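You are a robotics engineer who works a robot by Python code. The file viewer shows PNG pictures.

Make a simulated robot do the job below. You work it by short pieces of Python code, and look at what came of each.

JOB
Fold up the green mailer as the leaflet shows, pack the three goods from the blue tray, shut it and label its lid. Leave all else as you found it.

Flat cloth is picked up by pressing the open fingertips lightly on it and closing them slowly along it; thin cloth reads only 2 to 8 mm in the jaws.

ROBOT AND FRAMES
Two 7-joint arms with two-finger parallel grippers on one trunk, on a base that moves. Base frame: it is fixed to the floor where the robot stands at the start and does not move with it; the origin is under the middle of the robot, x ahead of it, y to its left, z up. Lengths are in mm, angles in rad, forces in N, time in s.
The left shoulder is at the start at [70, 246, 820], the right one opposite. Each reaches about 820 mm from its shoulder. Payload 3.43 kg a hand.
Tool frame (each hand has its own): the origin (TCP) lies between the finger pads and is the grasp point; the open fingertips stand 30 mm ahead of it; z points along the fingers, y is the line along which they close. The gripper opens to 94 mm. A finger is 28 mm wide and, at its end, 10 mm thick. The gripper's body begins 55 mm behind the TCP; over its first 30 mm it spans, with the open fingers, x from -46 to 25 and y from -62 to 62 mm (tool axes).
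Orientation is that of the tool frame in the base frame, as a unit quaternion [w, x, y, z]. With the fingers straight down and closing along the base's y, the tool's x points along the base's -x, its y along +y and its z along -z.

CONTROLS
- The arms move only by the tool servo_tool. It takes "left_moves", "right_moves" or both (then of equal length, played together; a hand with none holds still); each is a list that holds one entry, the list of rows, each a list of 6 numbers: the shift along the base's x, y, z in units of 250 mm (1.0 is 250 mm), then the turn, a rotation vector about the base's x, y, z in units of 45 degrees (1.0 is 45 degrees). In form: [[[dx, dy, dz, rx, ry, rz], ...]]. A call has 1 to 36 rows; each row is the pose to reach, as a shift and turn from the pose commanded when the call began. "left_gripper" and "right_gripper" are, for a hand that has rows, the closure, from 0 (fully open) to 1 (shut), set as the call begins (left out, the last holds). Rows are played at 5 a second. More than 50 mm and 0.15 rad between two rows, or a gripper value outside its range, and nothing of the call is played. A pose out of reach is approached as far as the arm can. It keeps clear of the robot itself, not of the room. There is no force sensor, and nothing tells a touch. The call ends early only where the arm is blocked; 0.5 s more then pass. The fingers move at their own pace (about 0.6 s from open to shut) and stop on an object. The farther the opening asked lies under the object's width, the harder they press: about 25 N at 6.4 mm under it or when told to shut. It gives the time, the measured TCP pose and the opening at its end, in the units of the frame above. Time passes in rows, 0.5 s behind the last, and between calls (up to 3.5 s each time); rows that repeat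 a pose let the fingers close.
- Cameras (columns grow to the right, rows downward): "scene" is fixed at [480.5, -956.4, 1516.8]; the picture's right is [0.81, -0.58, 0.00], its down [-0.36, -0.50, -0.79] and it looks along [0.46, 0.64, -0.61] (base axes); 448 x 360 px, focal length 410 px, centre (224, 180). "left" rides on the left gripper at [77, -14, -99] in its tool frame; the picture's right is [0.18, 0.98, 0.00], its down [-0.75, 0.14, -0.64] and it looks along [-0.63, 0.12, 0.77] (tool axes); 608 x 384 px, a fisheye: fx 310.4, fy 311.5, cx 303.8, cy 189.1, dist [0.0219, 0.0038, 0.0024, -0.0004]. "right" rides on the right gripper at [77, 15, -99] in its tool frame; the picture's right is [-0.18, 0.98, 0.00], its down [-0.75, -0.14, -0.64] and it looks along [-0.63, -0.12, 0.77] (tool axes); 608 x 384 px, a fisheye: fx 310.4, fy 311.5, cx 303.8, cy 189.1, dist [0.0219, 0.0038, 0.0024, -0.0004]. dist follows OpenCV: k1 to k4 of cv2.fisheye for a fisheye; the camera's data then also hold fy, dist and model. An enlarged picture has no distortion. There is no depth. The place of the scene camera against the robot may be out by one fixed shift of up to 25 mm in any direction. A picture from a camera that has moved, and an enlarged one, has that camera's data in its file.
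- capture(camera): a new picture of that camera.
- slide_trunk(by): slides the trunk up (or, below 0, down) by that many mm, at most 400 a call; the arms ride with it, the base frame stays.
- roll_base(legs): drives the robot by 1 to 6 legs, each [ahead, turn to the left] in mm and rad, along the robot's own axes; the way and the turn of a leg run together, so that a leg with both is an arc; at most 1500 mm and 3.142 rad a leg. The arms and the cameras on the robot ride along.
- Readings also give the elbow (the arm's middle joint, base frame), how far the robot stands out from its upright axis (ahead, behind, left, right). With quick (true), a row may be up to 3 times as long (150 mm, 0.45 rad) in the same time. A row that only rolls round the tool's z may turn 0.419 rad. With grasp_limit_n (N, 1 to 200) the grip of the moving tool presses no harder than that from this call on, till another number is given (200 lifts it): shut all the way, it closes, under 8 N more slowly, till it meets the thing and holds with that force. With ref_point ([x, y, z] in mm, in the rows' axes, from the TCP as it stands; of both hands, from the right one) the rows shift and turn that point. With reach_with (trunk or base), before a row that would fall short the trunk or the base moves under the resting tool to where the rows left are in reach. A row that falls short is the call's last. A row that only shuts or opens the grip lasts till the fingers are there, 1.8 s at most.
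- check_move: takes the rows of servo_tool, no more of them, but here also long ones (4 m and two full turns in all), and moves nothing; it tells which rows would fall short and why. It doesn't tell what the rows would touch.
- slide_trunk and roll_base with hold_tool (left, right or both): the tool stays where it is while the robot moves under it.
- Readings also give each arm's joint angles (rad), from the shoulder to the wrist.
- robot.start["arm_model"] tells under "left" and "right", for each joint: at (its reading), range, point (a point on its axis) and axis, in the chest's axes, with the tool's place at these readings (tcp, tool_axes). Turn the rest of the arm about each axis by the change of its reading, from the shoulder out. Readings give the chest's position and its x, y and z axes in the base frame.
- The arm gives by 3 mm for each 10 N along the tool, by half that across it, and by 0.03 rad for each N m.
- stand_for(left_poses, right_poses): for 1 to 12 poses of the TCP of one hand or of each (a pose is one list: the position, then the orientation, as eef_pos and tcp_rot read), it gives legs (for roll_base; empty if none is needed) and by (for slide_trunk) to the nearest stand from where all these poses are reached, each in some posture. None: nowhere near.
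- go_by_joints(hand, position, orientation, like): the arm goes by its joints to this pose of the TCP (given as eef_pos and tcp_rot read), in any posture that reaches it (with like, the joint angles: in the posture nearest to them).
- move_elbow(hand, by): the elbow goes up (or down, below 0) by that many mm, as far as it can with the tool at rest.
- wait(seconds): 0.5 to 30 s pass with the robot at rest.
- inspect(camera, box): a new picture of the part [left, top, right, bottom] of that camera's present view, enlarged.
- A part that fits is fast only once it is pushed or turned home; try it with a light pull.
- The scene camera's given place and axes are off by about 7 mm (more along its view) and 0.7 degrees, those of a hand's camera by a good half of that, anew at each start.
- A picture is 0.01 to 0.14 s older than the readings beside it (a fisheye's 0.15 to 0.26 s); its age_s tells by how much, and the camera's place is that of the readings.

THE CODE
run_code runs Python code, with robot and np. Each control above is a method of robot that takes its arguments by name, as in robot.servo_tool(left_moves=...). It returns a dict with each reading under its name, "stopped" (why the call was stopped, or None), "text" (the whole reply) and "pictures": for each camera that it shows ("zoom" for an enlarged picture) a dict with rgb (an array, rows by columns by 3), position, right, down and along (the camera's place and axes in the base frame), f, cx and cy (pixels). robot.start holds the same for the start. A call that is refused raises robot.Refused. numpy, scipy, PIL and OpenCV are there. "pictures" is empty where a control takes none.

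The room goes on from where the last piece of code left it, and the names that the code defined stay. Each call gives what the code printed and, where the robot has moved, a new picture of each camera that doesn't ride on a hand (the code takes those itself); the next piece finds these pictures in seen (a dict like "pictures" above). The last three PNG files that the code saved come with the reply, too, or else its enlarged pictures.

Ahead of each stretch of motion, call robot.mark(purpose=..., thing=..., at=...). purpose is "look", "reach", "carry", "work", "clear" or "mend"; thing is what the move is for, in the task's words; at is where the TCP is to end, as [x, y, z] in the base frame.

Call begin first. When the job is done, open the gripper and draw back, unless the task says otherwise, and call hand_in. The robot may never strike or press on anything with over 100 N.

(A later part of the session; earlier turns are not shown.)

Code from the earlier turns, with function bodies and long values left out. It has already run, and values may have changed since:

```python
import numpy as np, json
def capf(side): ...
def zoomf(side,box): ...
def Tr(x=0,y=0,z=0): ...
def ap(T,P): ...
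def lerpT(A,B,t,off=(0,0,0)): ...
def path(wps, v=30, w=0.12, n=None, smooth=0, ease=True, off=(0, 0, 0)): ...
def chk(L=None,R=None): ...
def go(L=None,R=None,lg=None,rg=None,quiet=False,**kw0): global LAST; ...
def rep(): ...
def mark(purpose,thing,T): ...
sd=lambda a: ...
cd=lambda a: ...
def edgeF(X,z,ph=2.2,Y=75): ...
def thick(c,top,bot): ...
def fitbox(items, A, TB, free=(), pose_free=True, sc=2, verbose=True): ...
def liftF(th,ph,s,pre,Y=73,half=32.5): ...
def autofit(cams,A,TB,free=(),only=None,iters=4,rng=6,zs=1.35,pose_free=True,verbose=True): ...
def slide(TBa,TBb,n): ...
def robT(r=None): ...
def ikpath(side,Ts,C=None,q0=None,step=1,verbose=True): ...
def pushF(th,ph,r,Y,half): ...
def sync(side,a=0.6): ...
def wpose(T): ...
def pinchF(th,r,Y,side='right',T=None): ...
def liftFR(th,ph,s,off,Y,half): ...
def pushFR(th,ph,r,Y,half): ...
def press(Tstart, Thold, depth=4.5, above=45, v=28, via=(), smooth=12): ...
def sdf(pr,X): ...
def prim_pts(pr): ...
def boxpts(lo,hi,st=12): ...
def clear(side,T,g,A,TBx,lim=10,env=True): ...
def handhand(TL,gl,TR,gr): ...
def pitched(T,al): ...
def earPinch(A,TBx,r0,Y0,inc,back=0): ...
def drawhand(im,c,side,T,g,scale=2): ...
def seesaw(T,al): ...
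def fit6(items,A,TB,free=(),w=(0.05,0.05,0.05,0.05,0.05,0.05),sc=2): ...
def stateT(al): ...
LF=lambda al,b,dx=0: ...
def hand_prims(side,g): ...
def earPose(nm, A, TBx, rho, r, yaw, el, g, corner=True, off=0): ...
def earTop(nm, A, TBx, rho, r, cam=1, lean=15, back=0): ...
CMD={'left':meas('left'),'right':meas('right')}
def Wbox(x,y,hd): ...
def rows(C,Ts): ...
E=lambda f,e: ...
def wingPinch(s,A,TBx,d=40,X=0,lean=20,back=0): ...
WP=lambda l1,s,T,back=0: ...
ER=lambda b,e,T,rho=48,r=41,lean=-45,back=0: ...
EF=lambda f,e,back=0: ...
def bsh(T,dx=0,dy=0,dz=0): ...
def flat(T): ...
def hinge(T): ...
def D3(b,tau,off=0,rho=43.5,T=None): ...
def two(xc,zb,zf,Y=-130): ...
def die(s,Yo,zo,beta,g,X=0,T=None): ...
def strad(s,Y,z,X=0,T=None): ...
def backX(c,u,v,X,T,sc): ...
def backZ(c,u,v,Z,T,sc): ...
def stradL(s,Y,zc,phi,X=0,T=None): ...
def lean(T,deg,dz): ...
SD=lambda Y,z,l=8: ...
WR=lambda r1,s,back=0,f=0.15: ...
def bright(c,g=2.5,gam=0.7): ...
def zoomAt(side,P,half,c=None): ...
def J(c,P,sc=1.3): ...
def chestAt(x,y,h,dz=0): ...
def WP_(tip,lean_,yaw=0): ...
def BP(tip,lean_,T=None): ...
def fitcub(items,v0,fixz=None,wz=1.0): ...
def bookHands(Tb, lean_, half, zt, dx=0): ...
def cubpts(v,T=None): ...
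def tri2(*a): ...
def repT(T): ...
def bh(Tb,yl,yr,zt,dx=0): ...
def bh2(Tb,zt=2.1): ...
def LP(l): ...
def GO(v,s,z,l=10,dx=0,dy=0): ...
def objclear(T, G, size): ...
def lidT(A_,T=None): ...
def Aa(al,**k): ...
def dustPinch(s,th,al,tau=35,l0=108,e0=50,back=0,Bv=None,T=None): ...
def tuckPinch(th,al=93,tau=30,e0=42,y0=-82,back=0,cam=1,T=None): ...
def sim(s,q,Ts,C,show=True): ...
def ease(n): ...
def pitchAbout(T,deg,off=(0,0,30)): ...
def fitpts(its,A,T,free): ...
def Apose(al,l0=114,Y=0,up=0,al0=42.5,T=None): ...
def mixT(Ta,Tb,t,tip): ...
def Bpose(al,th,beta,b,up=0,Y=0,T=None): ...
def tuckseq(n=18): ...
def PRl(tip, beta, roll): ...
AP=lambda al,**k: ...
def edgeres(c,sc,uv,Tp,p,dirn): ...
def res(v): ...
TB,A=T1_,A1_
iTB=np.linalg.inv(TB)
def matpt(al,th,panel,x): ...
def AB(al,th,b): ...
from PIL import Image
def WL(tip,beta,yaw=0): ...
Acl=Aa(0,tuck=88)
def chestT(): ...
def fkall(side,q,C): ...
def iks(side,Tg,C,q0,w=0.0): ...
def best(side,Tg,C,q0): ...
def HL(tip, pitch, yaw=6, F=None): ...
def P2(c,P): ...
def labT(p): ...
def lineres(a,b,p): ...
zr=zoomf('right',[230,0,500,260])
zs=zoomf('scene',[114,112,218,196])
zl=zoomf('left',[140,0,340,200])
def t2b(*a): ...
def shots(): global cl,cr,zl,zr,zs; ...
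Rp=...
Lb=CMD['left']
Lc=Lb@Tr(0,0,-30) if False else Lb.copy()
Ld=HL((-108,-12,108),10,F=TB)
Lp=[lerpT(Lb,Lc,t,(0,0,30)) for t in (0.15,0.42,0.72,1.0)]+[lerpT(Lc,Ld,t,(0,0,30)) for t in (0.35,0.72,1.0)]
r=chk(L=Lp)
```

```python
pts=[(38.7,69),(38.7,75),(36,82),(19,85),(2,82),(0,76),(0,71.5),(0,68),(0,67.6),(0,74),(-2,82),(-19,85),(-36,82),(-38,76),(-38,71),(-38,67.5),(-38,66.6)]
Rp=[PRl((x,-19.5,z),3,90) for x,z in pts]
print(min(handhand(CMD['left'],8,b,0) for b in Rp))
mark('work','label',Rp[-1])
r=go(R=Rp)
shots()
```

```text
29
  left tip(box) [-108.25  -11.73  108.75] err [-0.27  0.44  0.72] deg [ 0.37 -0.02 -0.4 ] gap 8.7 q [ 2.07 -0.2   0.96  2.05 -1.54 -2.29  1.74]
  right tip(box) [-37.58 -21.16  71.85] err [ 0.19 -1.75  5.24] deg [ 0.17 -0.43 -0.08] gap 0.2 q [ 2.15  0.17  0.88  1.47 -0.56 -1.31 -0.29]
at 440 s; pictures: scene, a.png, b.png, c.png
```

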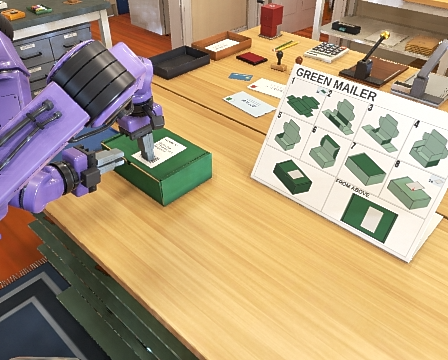

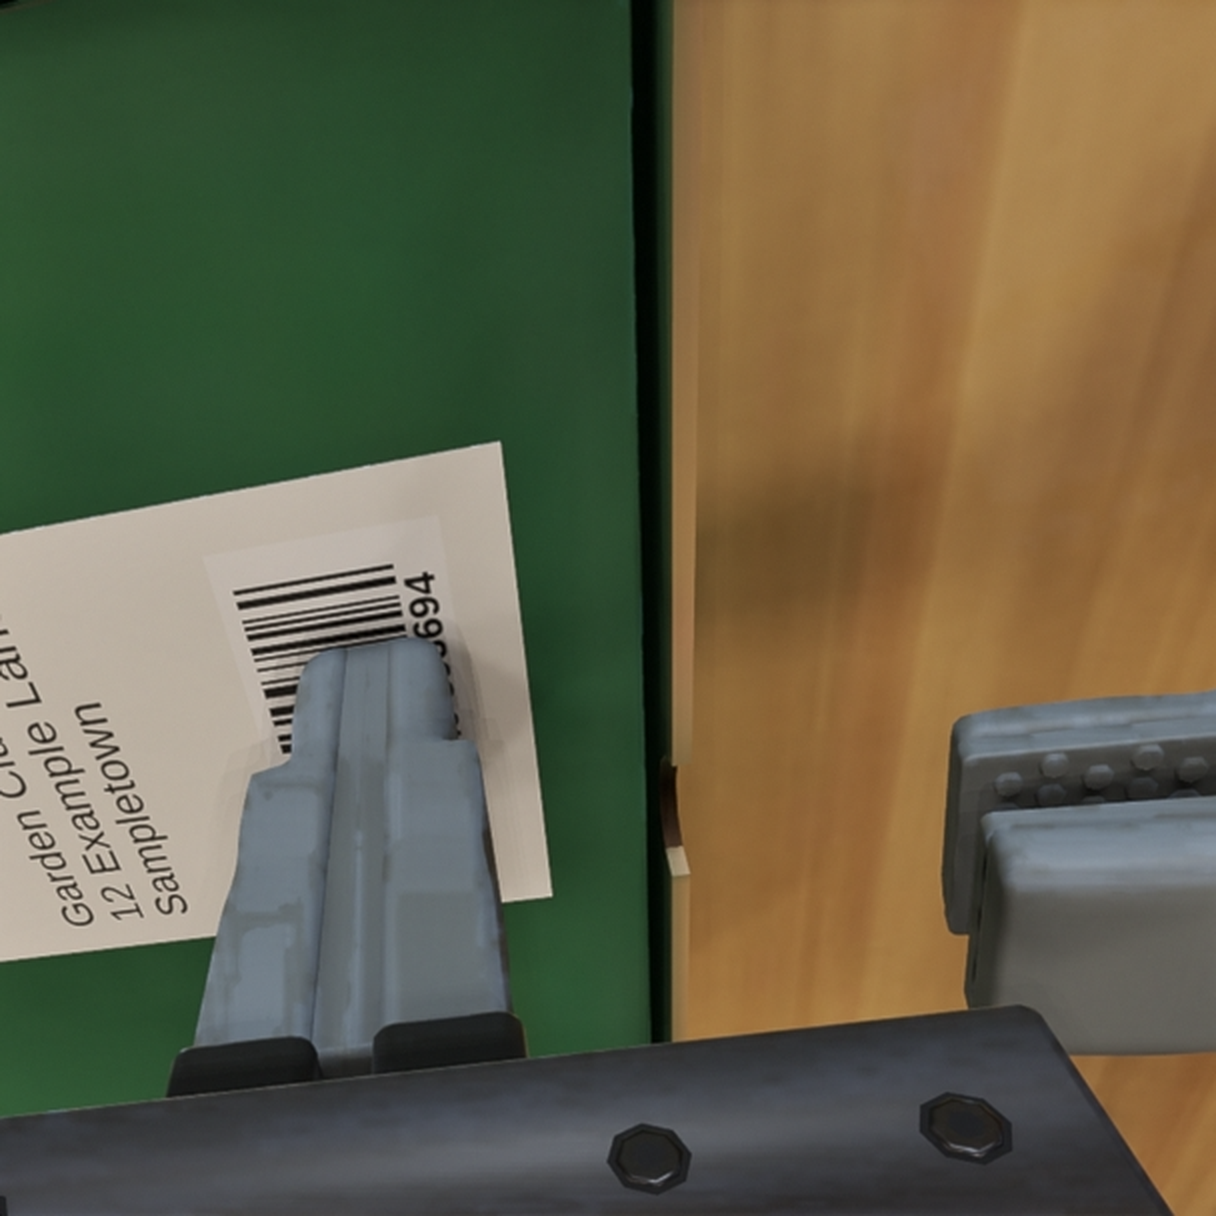

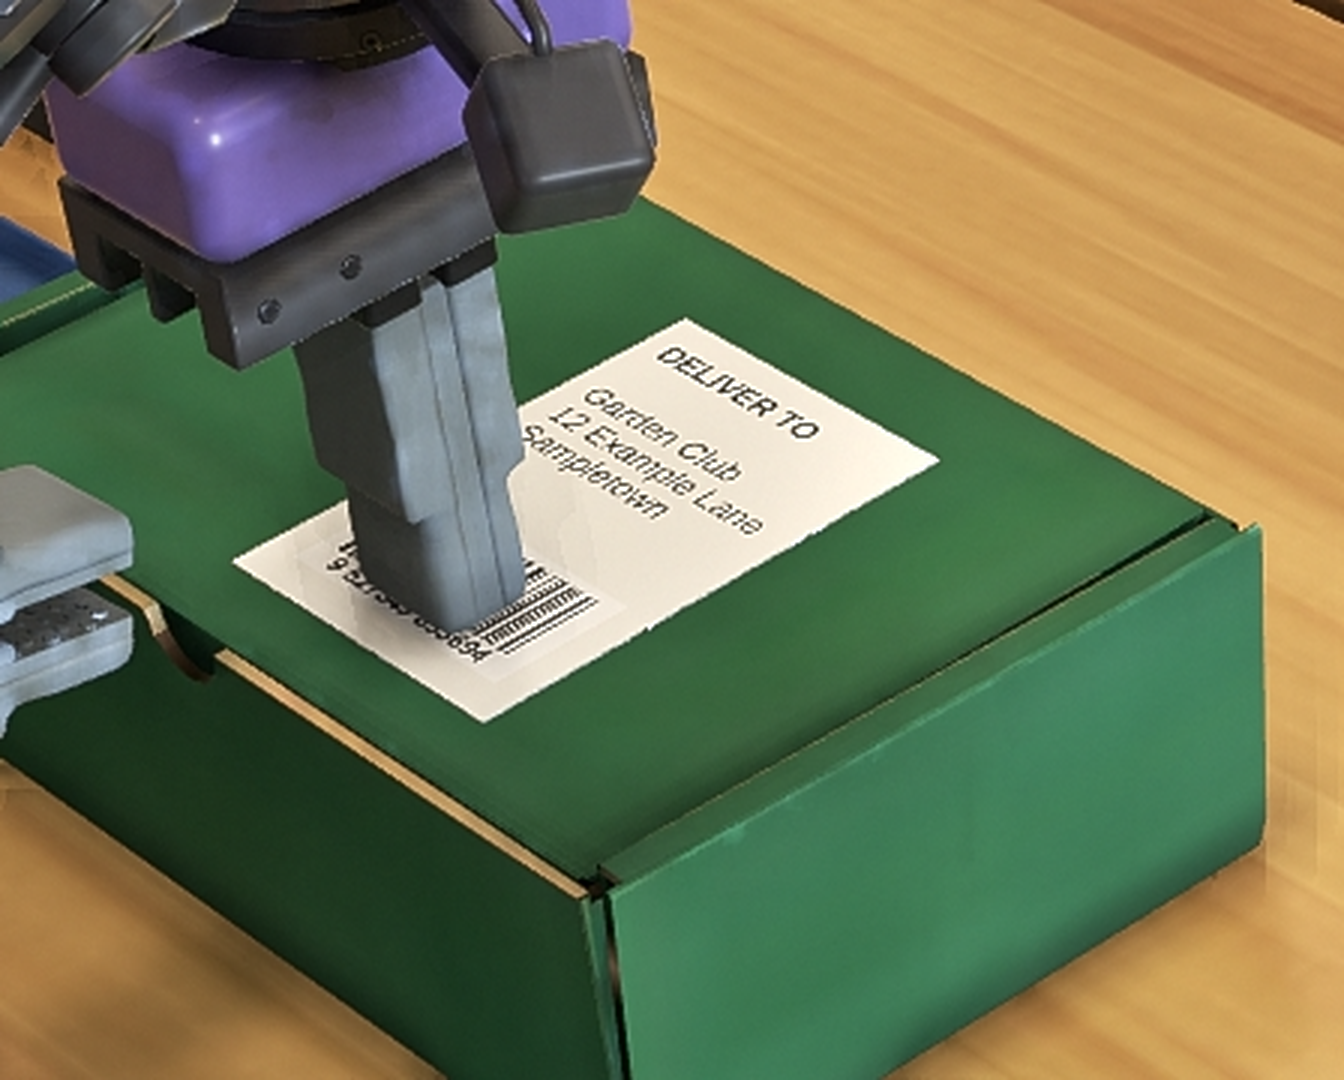

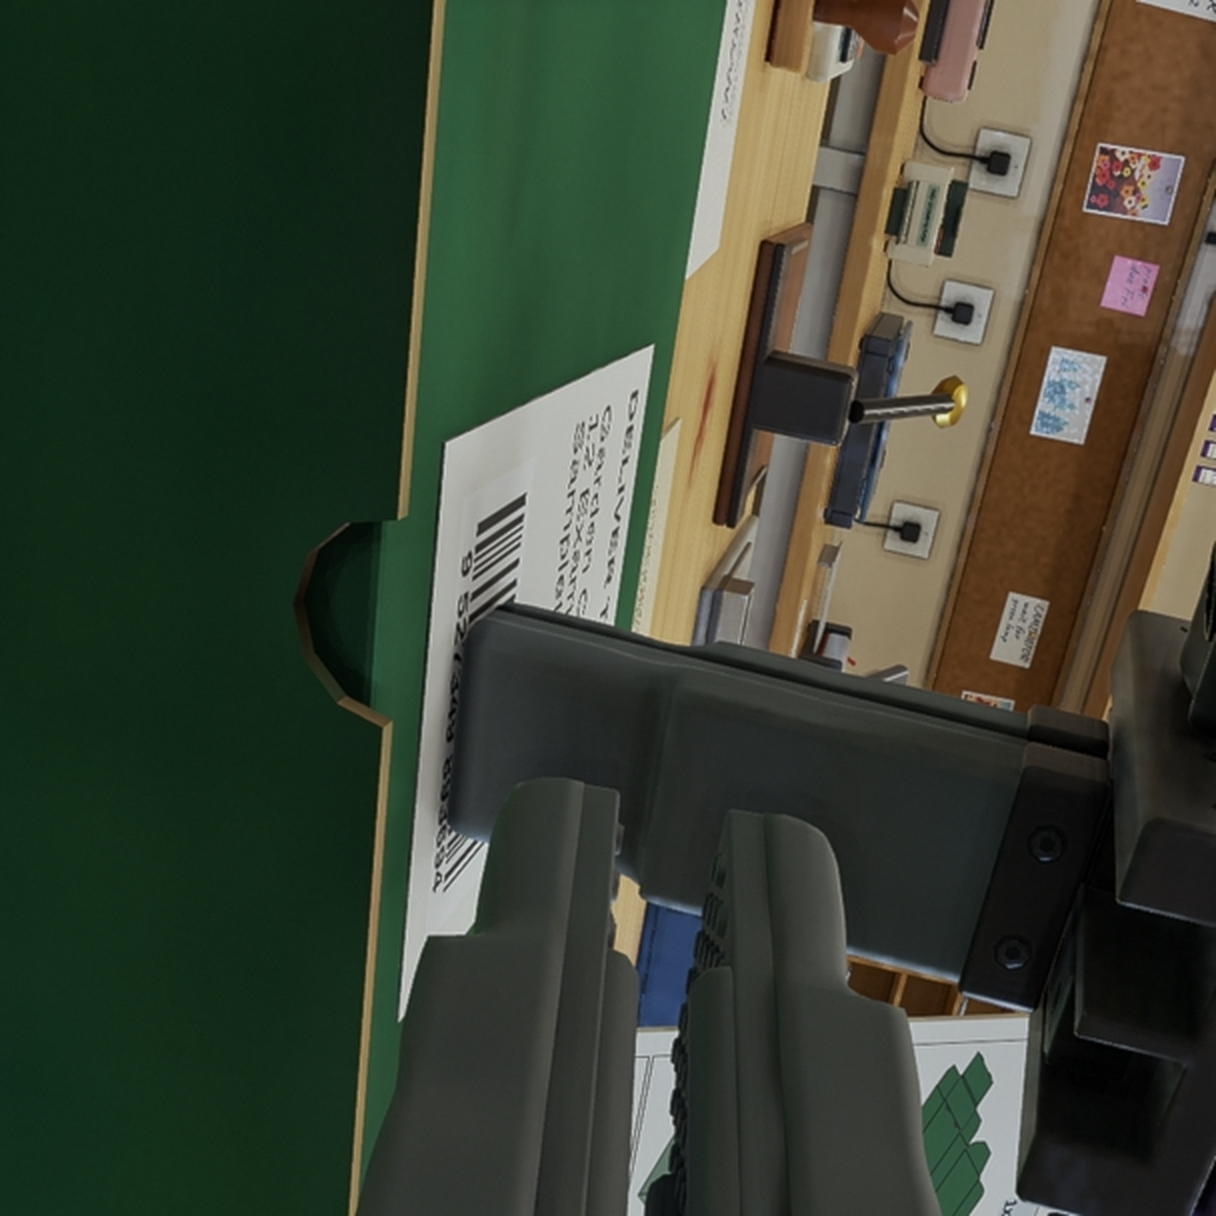

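```python
Rp=[PRl(p,b,90) for p,b in [((-38,-19.5,71),3),((-38,-19.5,78),3),((-38,-22,92),4),((-38,-29,110),6),((-39,-40,128),8)]]
mark('clear','label',Rp[-1])
r=go(R=Rp)
shots()
zr=zoomf('right',[130,0,430,260])
im=Image.fromarray(zr['rgb']); im.resize((im.size[0]*2,im.size[1]*2),Image.LANCZOS).save('a.png')
```

```text
left tip(box) [-107.13  -12.22  108.22] err [ 0.85 -0.07  0.22] deg [ 0.32  0.03 -0.34] gap 8.7 q [ 2.07 -0.2   0.96  2.05 -1.54 -2.29  1.74]
  right tip(box) [-39.83 -42.37 127.78] err [-0.78 -2.37 -0.21] deg [-0.    0.1   0.01] gap 0.2 q [ 2.29  0.27  0.9   1.58 -0.57 -1.34 -0.26]
at 442 s; pictures: scene, b.png, c.png, a.png
```

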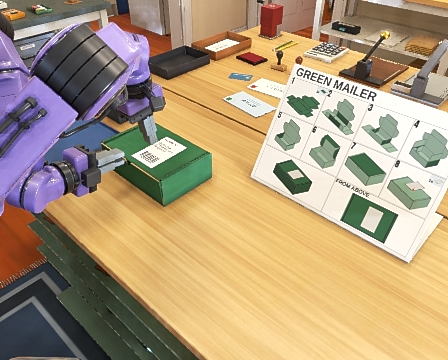

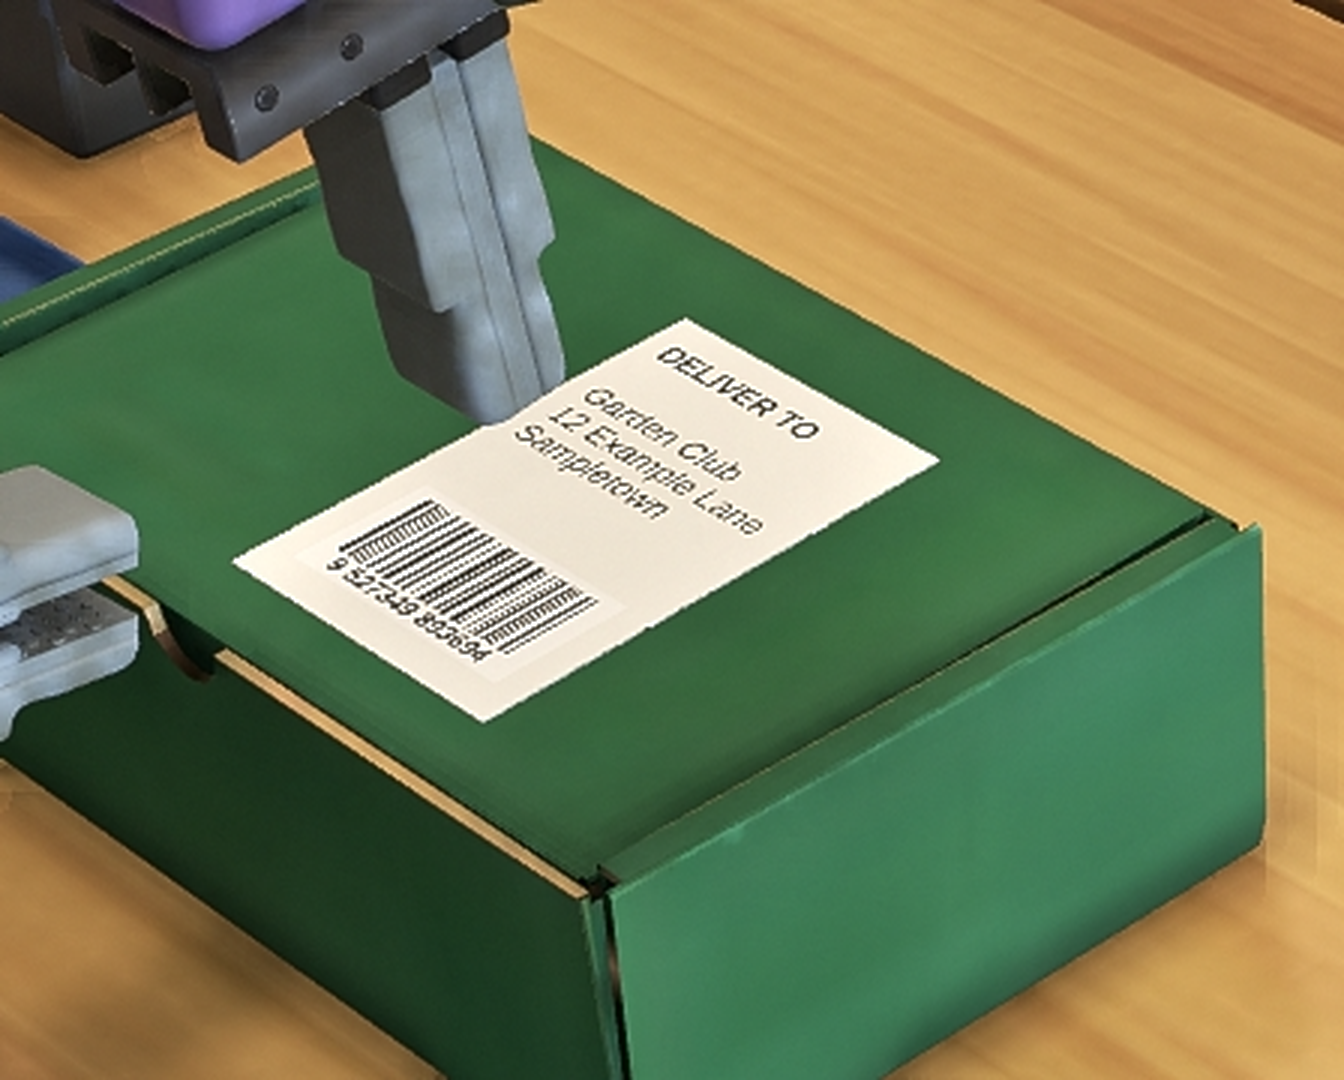

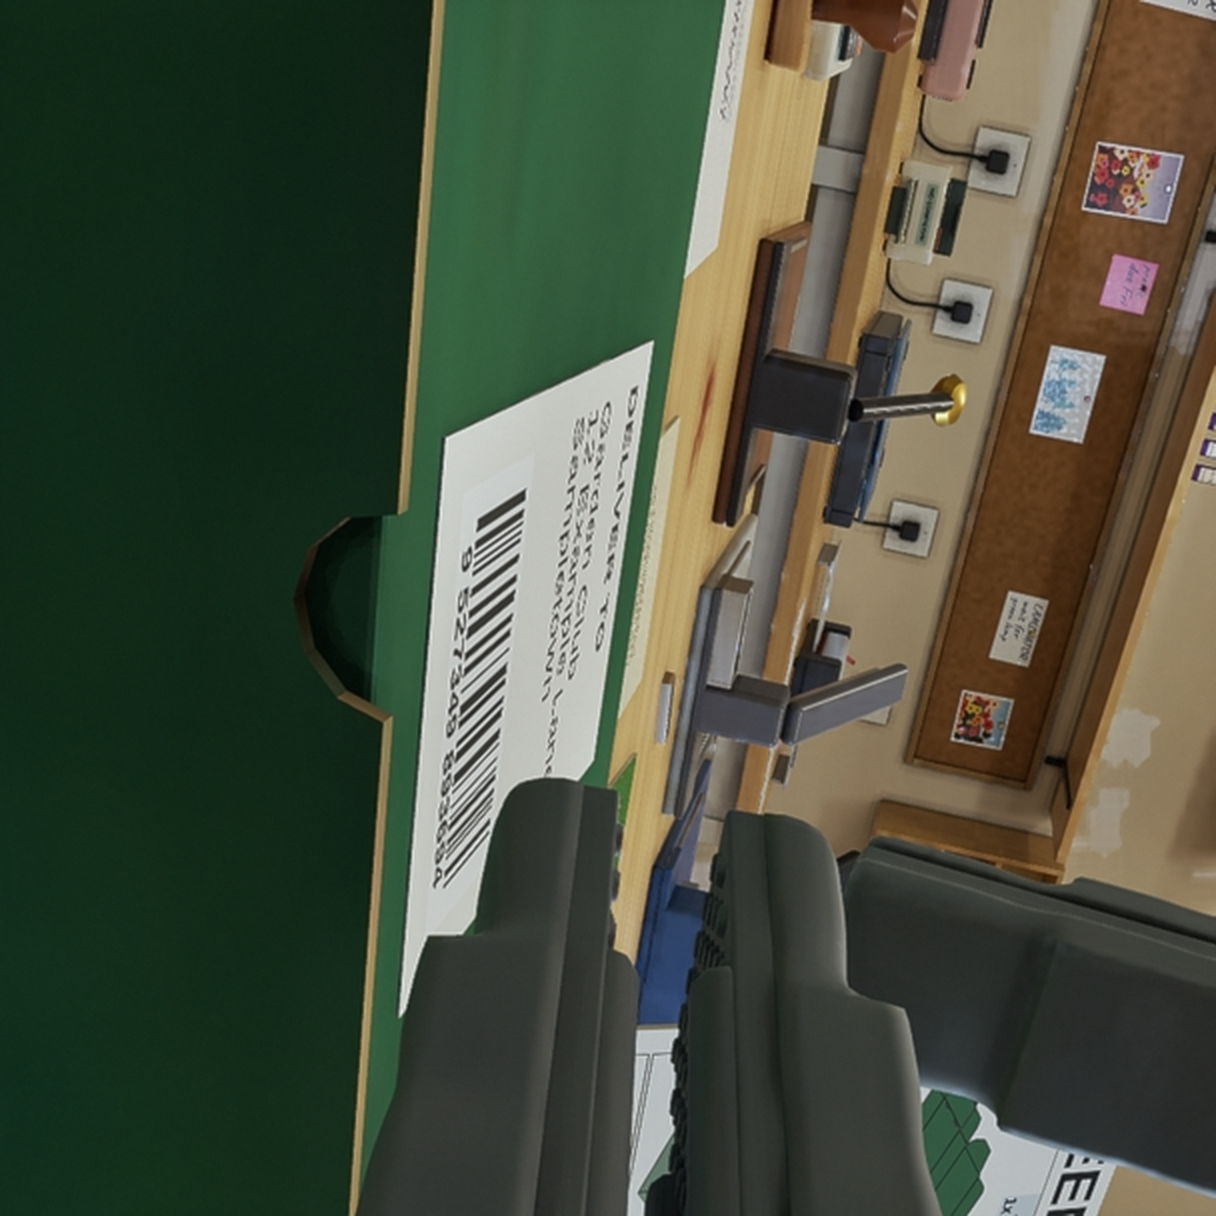

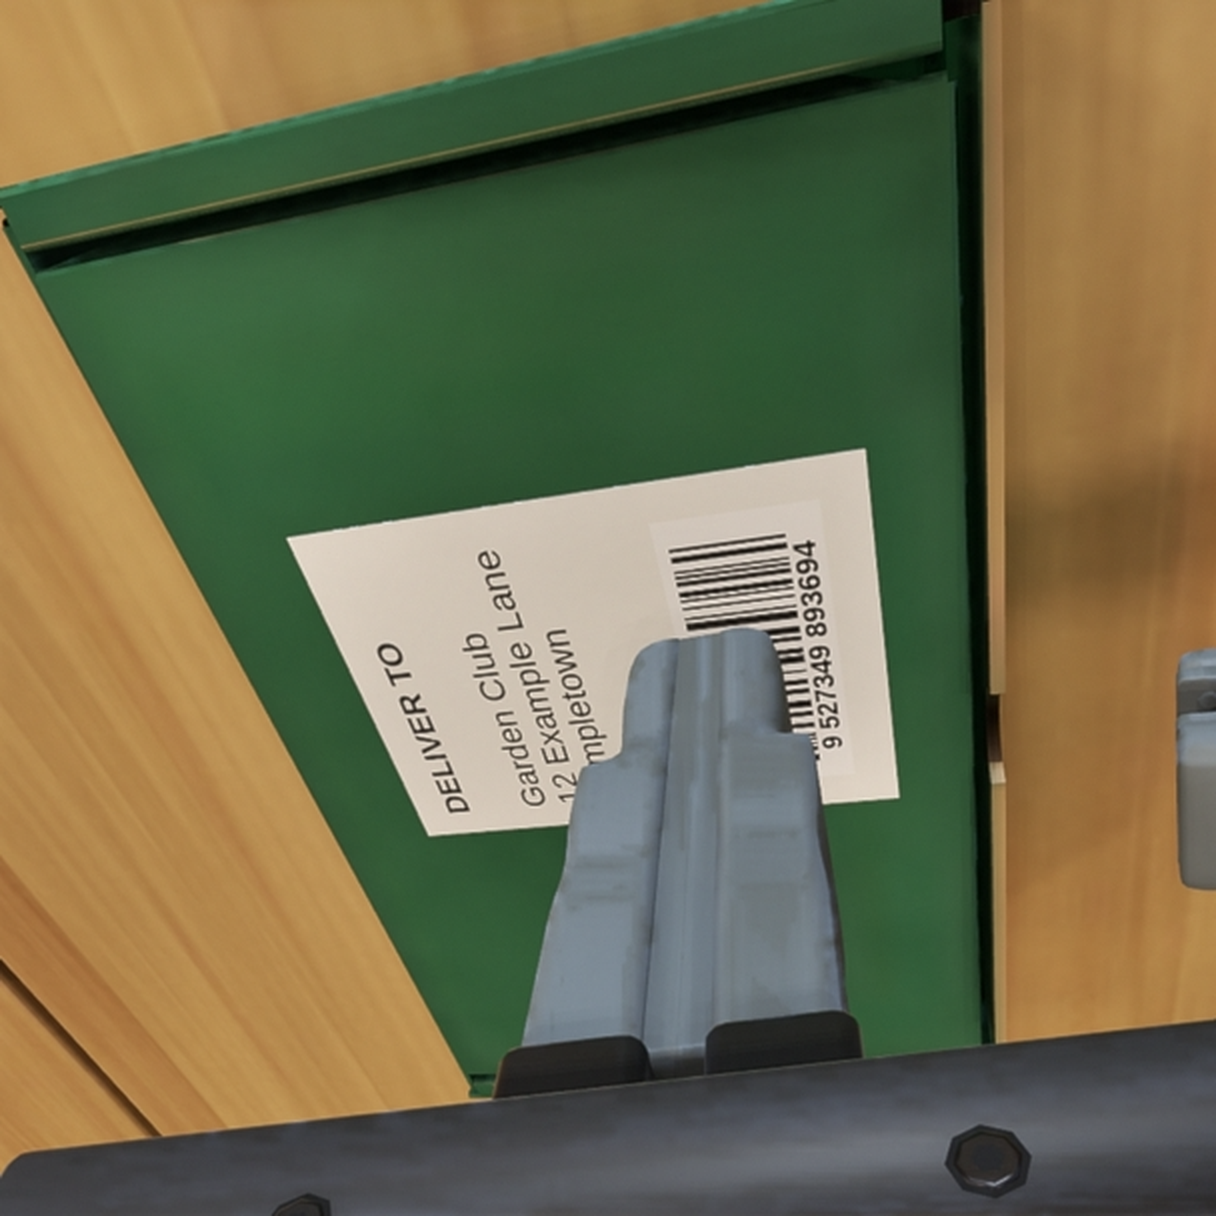

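```python
Le=HL((-135,70,165),25,F=TB); Re1=PRl((-48,-90,175),14,90); Re2=PRl((-75,-165,205),24,90)
Lp=path([CMD['left'],HL((-122,20,130),16,F=TB),Le],n=6,smooth=1); Rp=path([CMD['right'],Re1],n=6)
Rp2=path([Re1,Re2],n=4)
print('start both open',handhand(CMD['left'],94,CMD['right'],0))
for a,b in zip(Lp,Rp): print(clear('left',a,94,Acl,TB,lim=30),clear('right',b,0,Acl,TB,lim=30),round(handhand(a,94,b,0)))
for b in Rp2: print(clear('right',b,94,Acl,TB,lim=40),round(handhand(Le,94,b,94)))
r=chk(L=Lp+[Le]*4,R=Rp+Rp2)
if 'every row is in reach' in r['text']:
    mark('clear','green mailer',Re2)
    go(L=Lp,R=Rp,lg=94)
    go(R=Rp2,rg=94)
    cl=capf('left'); cr=capf('right')
    Image.fromarray(cl['rgb']).resize((1216,768),Image.LANCZOS).save('a.png')
    Image.fromarray(cr['rgb']).resize((1216,768),Image.LANCZOS).save('b.png')
    zs=zoomf('scene',[88,106,222,212])
    im=Image.fromarray(zs['rgb']); im.resize((im.size[0]*3,im.size[1]*3),Image.LANCZOS).save('c.png')
```

```text
start both open 38
{} {} 38
{} {} 43
{} {} 59
{} {} 75
{} {} 92
{} {} 108
{} 118
{} 132
{} 149
{} 161
check: every row is in reach
  left tip(box) [-135.88   69.13  164.55] err [-0.86 -0.91 -0.41] deg [-0.01  0.08  0.09] gap 94.1 q [ 2.19  0.3   1.18  2.41 -1.46 -2.14  1.4 ]
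  right tip(box) [-48.97 -91.54 174.49] err [-0.99 -1.54 -0.51] deg [-0.02 -0.03  0.15] gap 0.2 q [ 2.45  0.44  0.87  1.75 -0.65 -1.34 -0.26]
  left tip(box) [-136.27   68.69  166.55] err [-1.25 -1.35  1.59] deg [-0.01  0.08  0.09] gap 94.1 q [ 2.19  0.3   1.17  2.41 -1.47 -2.14  1.4 ]
  right tip(box) [ -75.62 -167.19  204.32] err [-0.67 -2.31 -0.71] deg [ 0.19 -0.12  0.11] gap 94.0 q [ 2.66  0.75  0.77  2.05 -0.88 -1.28 -0.24]
at 445 s; pictures: scene, a.png, b.png, c.png
```

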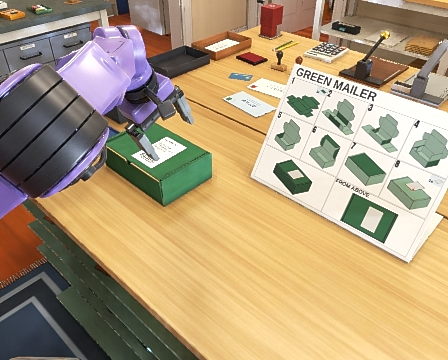

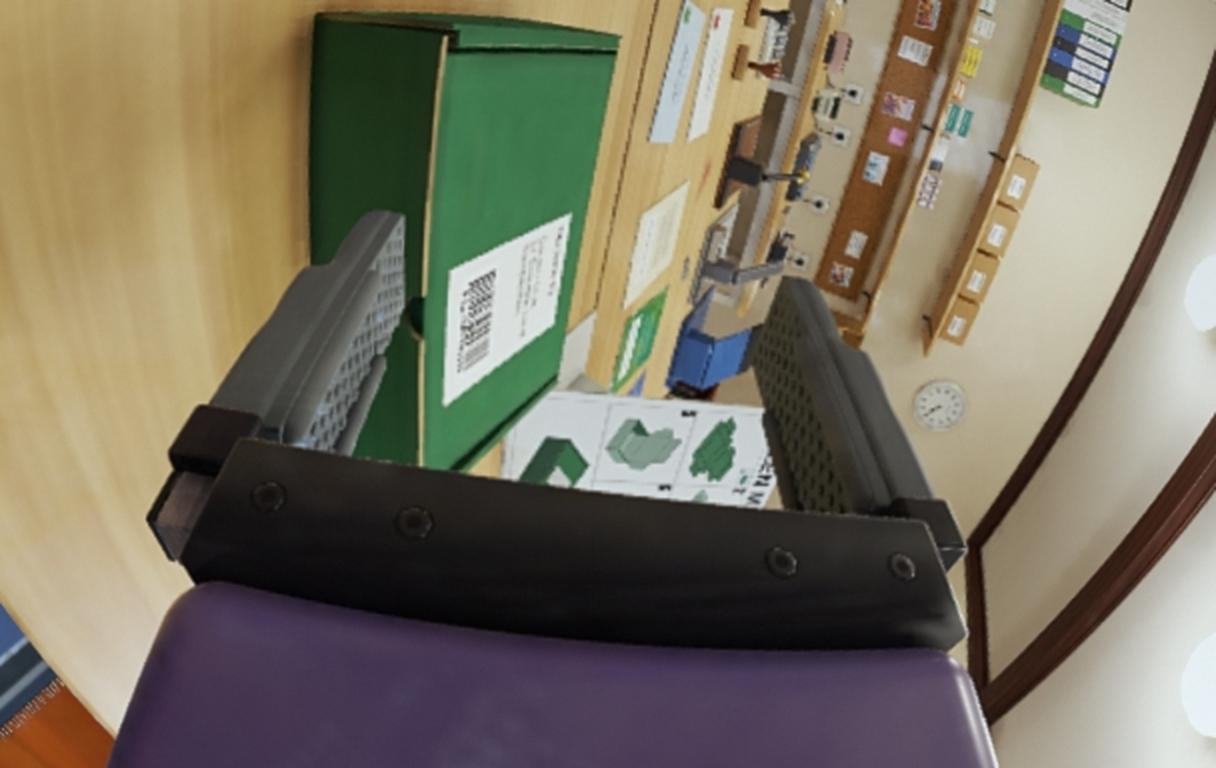

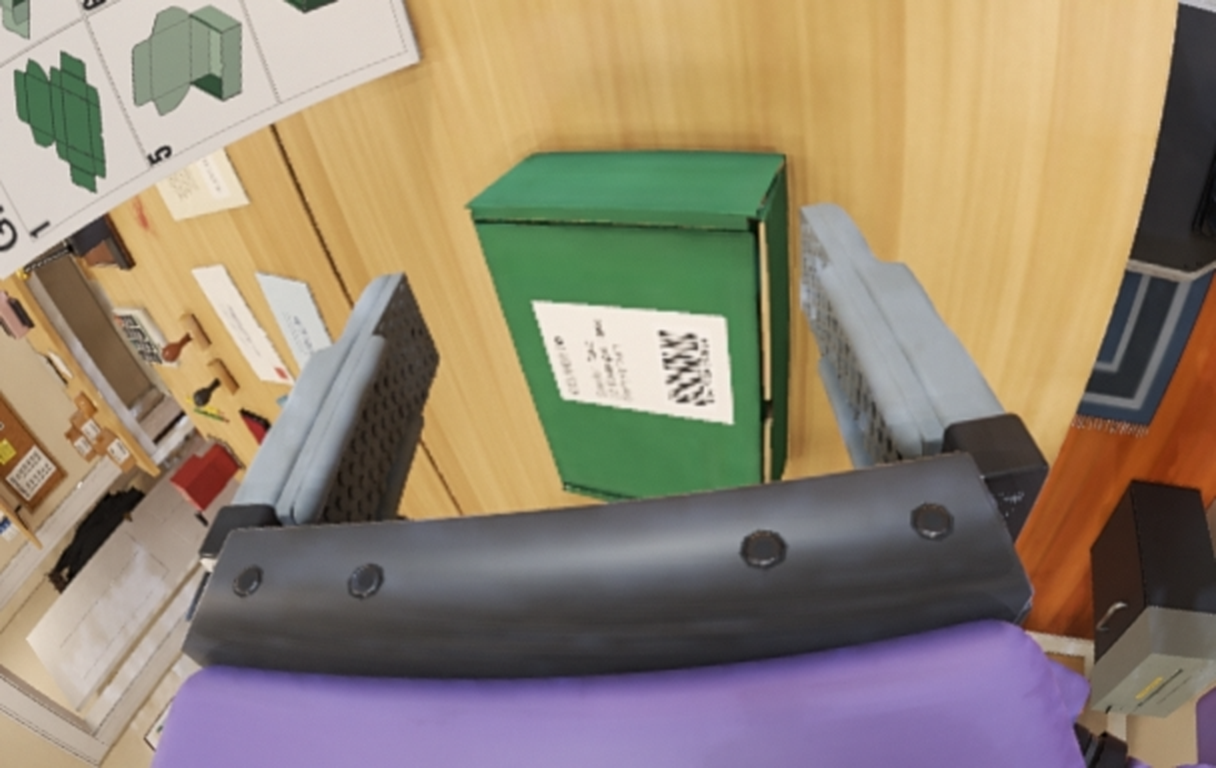

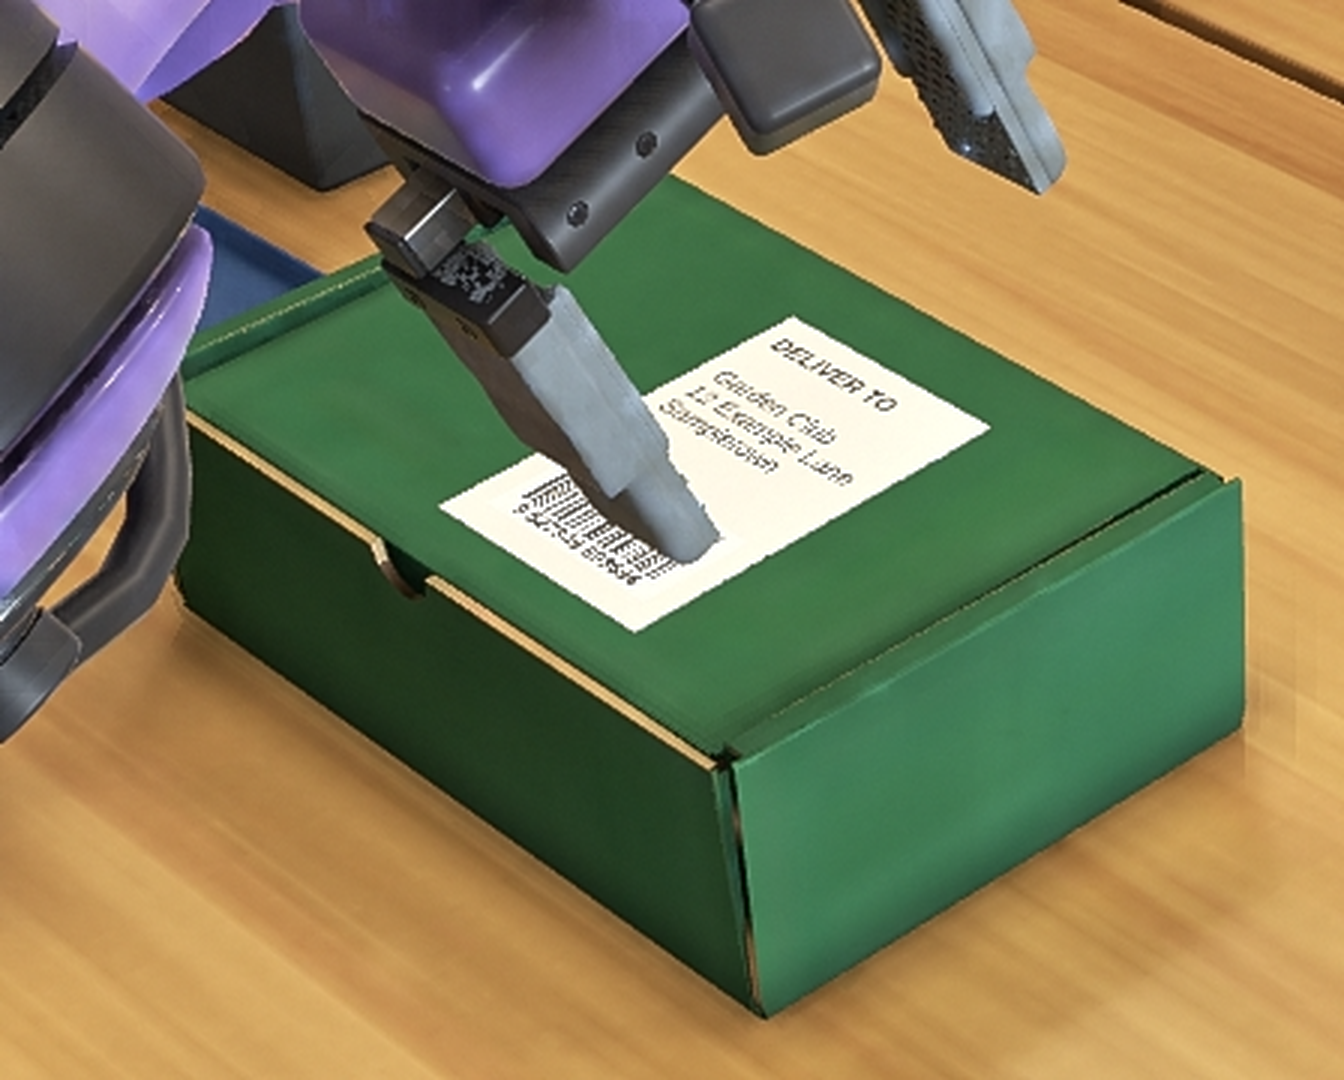

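```python
c4=np.array([backZ(zs,u,v,z,TB,3) for u,v,z in [(794,316,74.7),(991,427,74.7),(635,633,72.5),(439,507,72.5)]])
print(c4, 'centre',c4.mean(0), 'minus box offset in this camera', c4.mean(0)[:2]-np.array([-2.9,-3.5]))
print('skew',np.degrees(np.arctan2(*((c4[0]+c4[1]-c4[2]-c4[3])[1::-1]))))
z0=zoomf('scene',[130,130,218,210])
robot.wait(seconds=4)
z2=zoomf('scene',[130,130,218,210])
Image.fromarray(np.hstack([z0['rgb'],z2['rgb']])).resize((1600,643),Image.LANCZOS).save('a.png')
s0=robot.start['pictures']['scene']['rgb']; s1=robot.capture(camera='scene')['pictures']['scene']['rgb']
Image.fromarray(np.hstack([s0,s1])).resize((1792,720),Image.LANCZOS).save('b.png')
import cv2
dd=np.abs(cv2.GaussianBlur(s0,(3,3),0).astype(int)-cv2.GaussianBlur(s1,(3,3),0).astype(int)).sum(2)
Image.fromarray(np.clip(dd*2,0,255).astype(np.uint8)).resize((896,720)).save('c.png')
```

```text
[[ 52.14  15.09  74.7 ]
 [ 52.11 -61.    74.7 ]
 [-63.01 -63.63  72.5 ]
 [-63.31  12.29  72.5 ]] centre [ -5.52 -24.31  73.6 ] minus box offset in this camera [ -2.62 -20.81]
skew 1.35263249120575
at 449 s; pictures: scene, a.png, b.png, c.png
```

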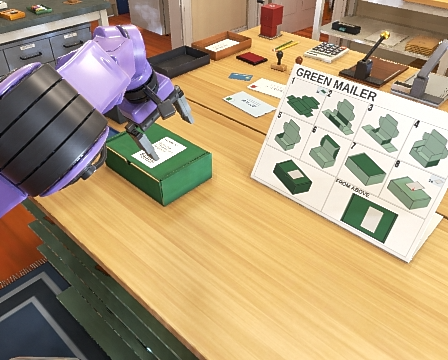

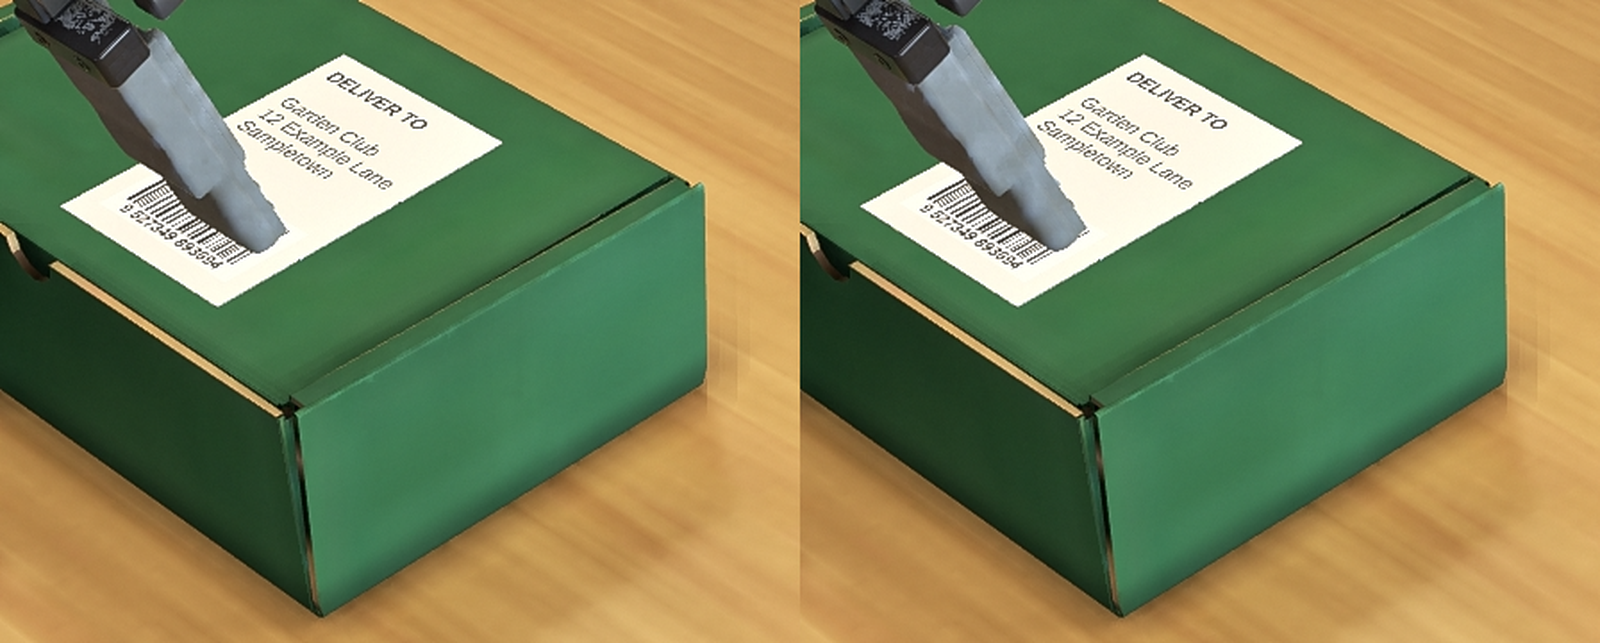

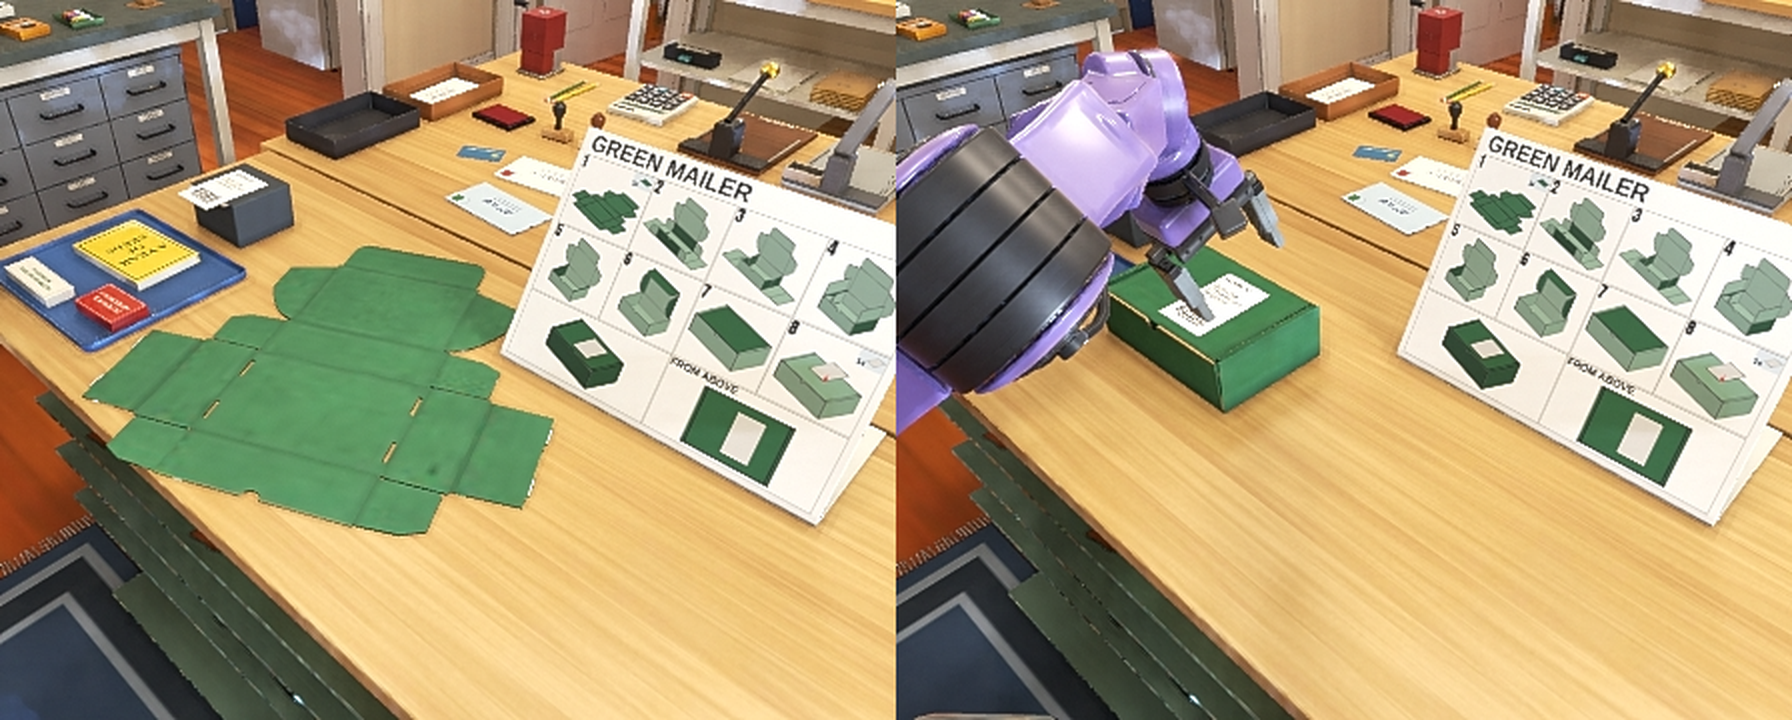

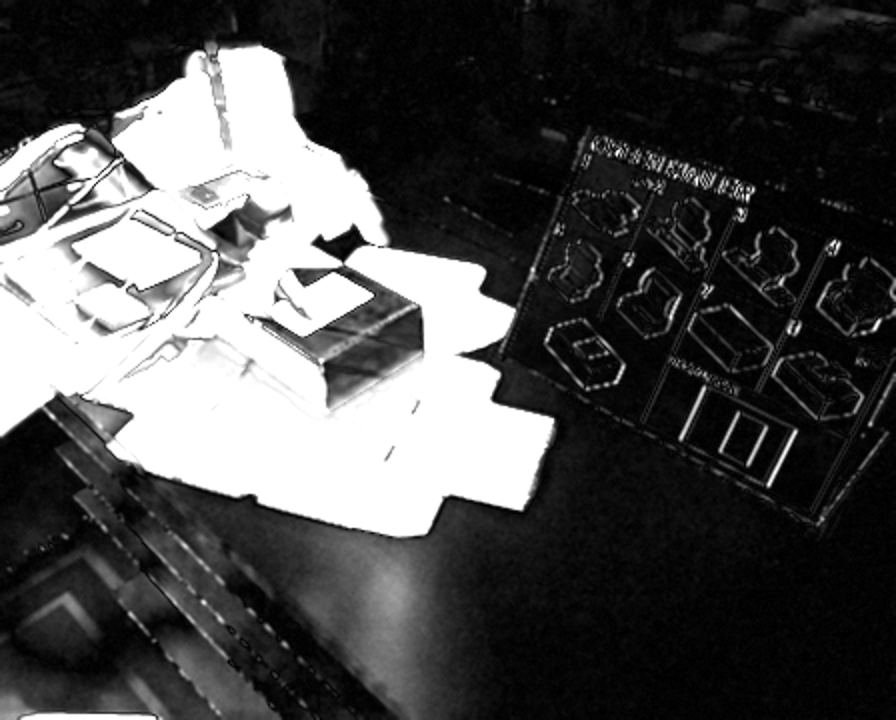

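Request:
hand_in()

```text
Handed in.
```

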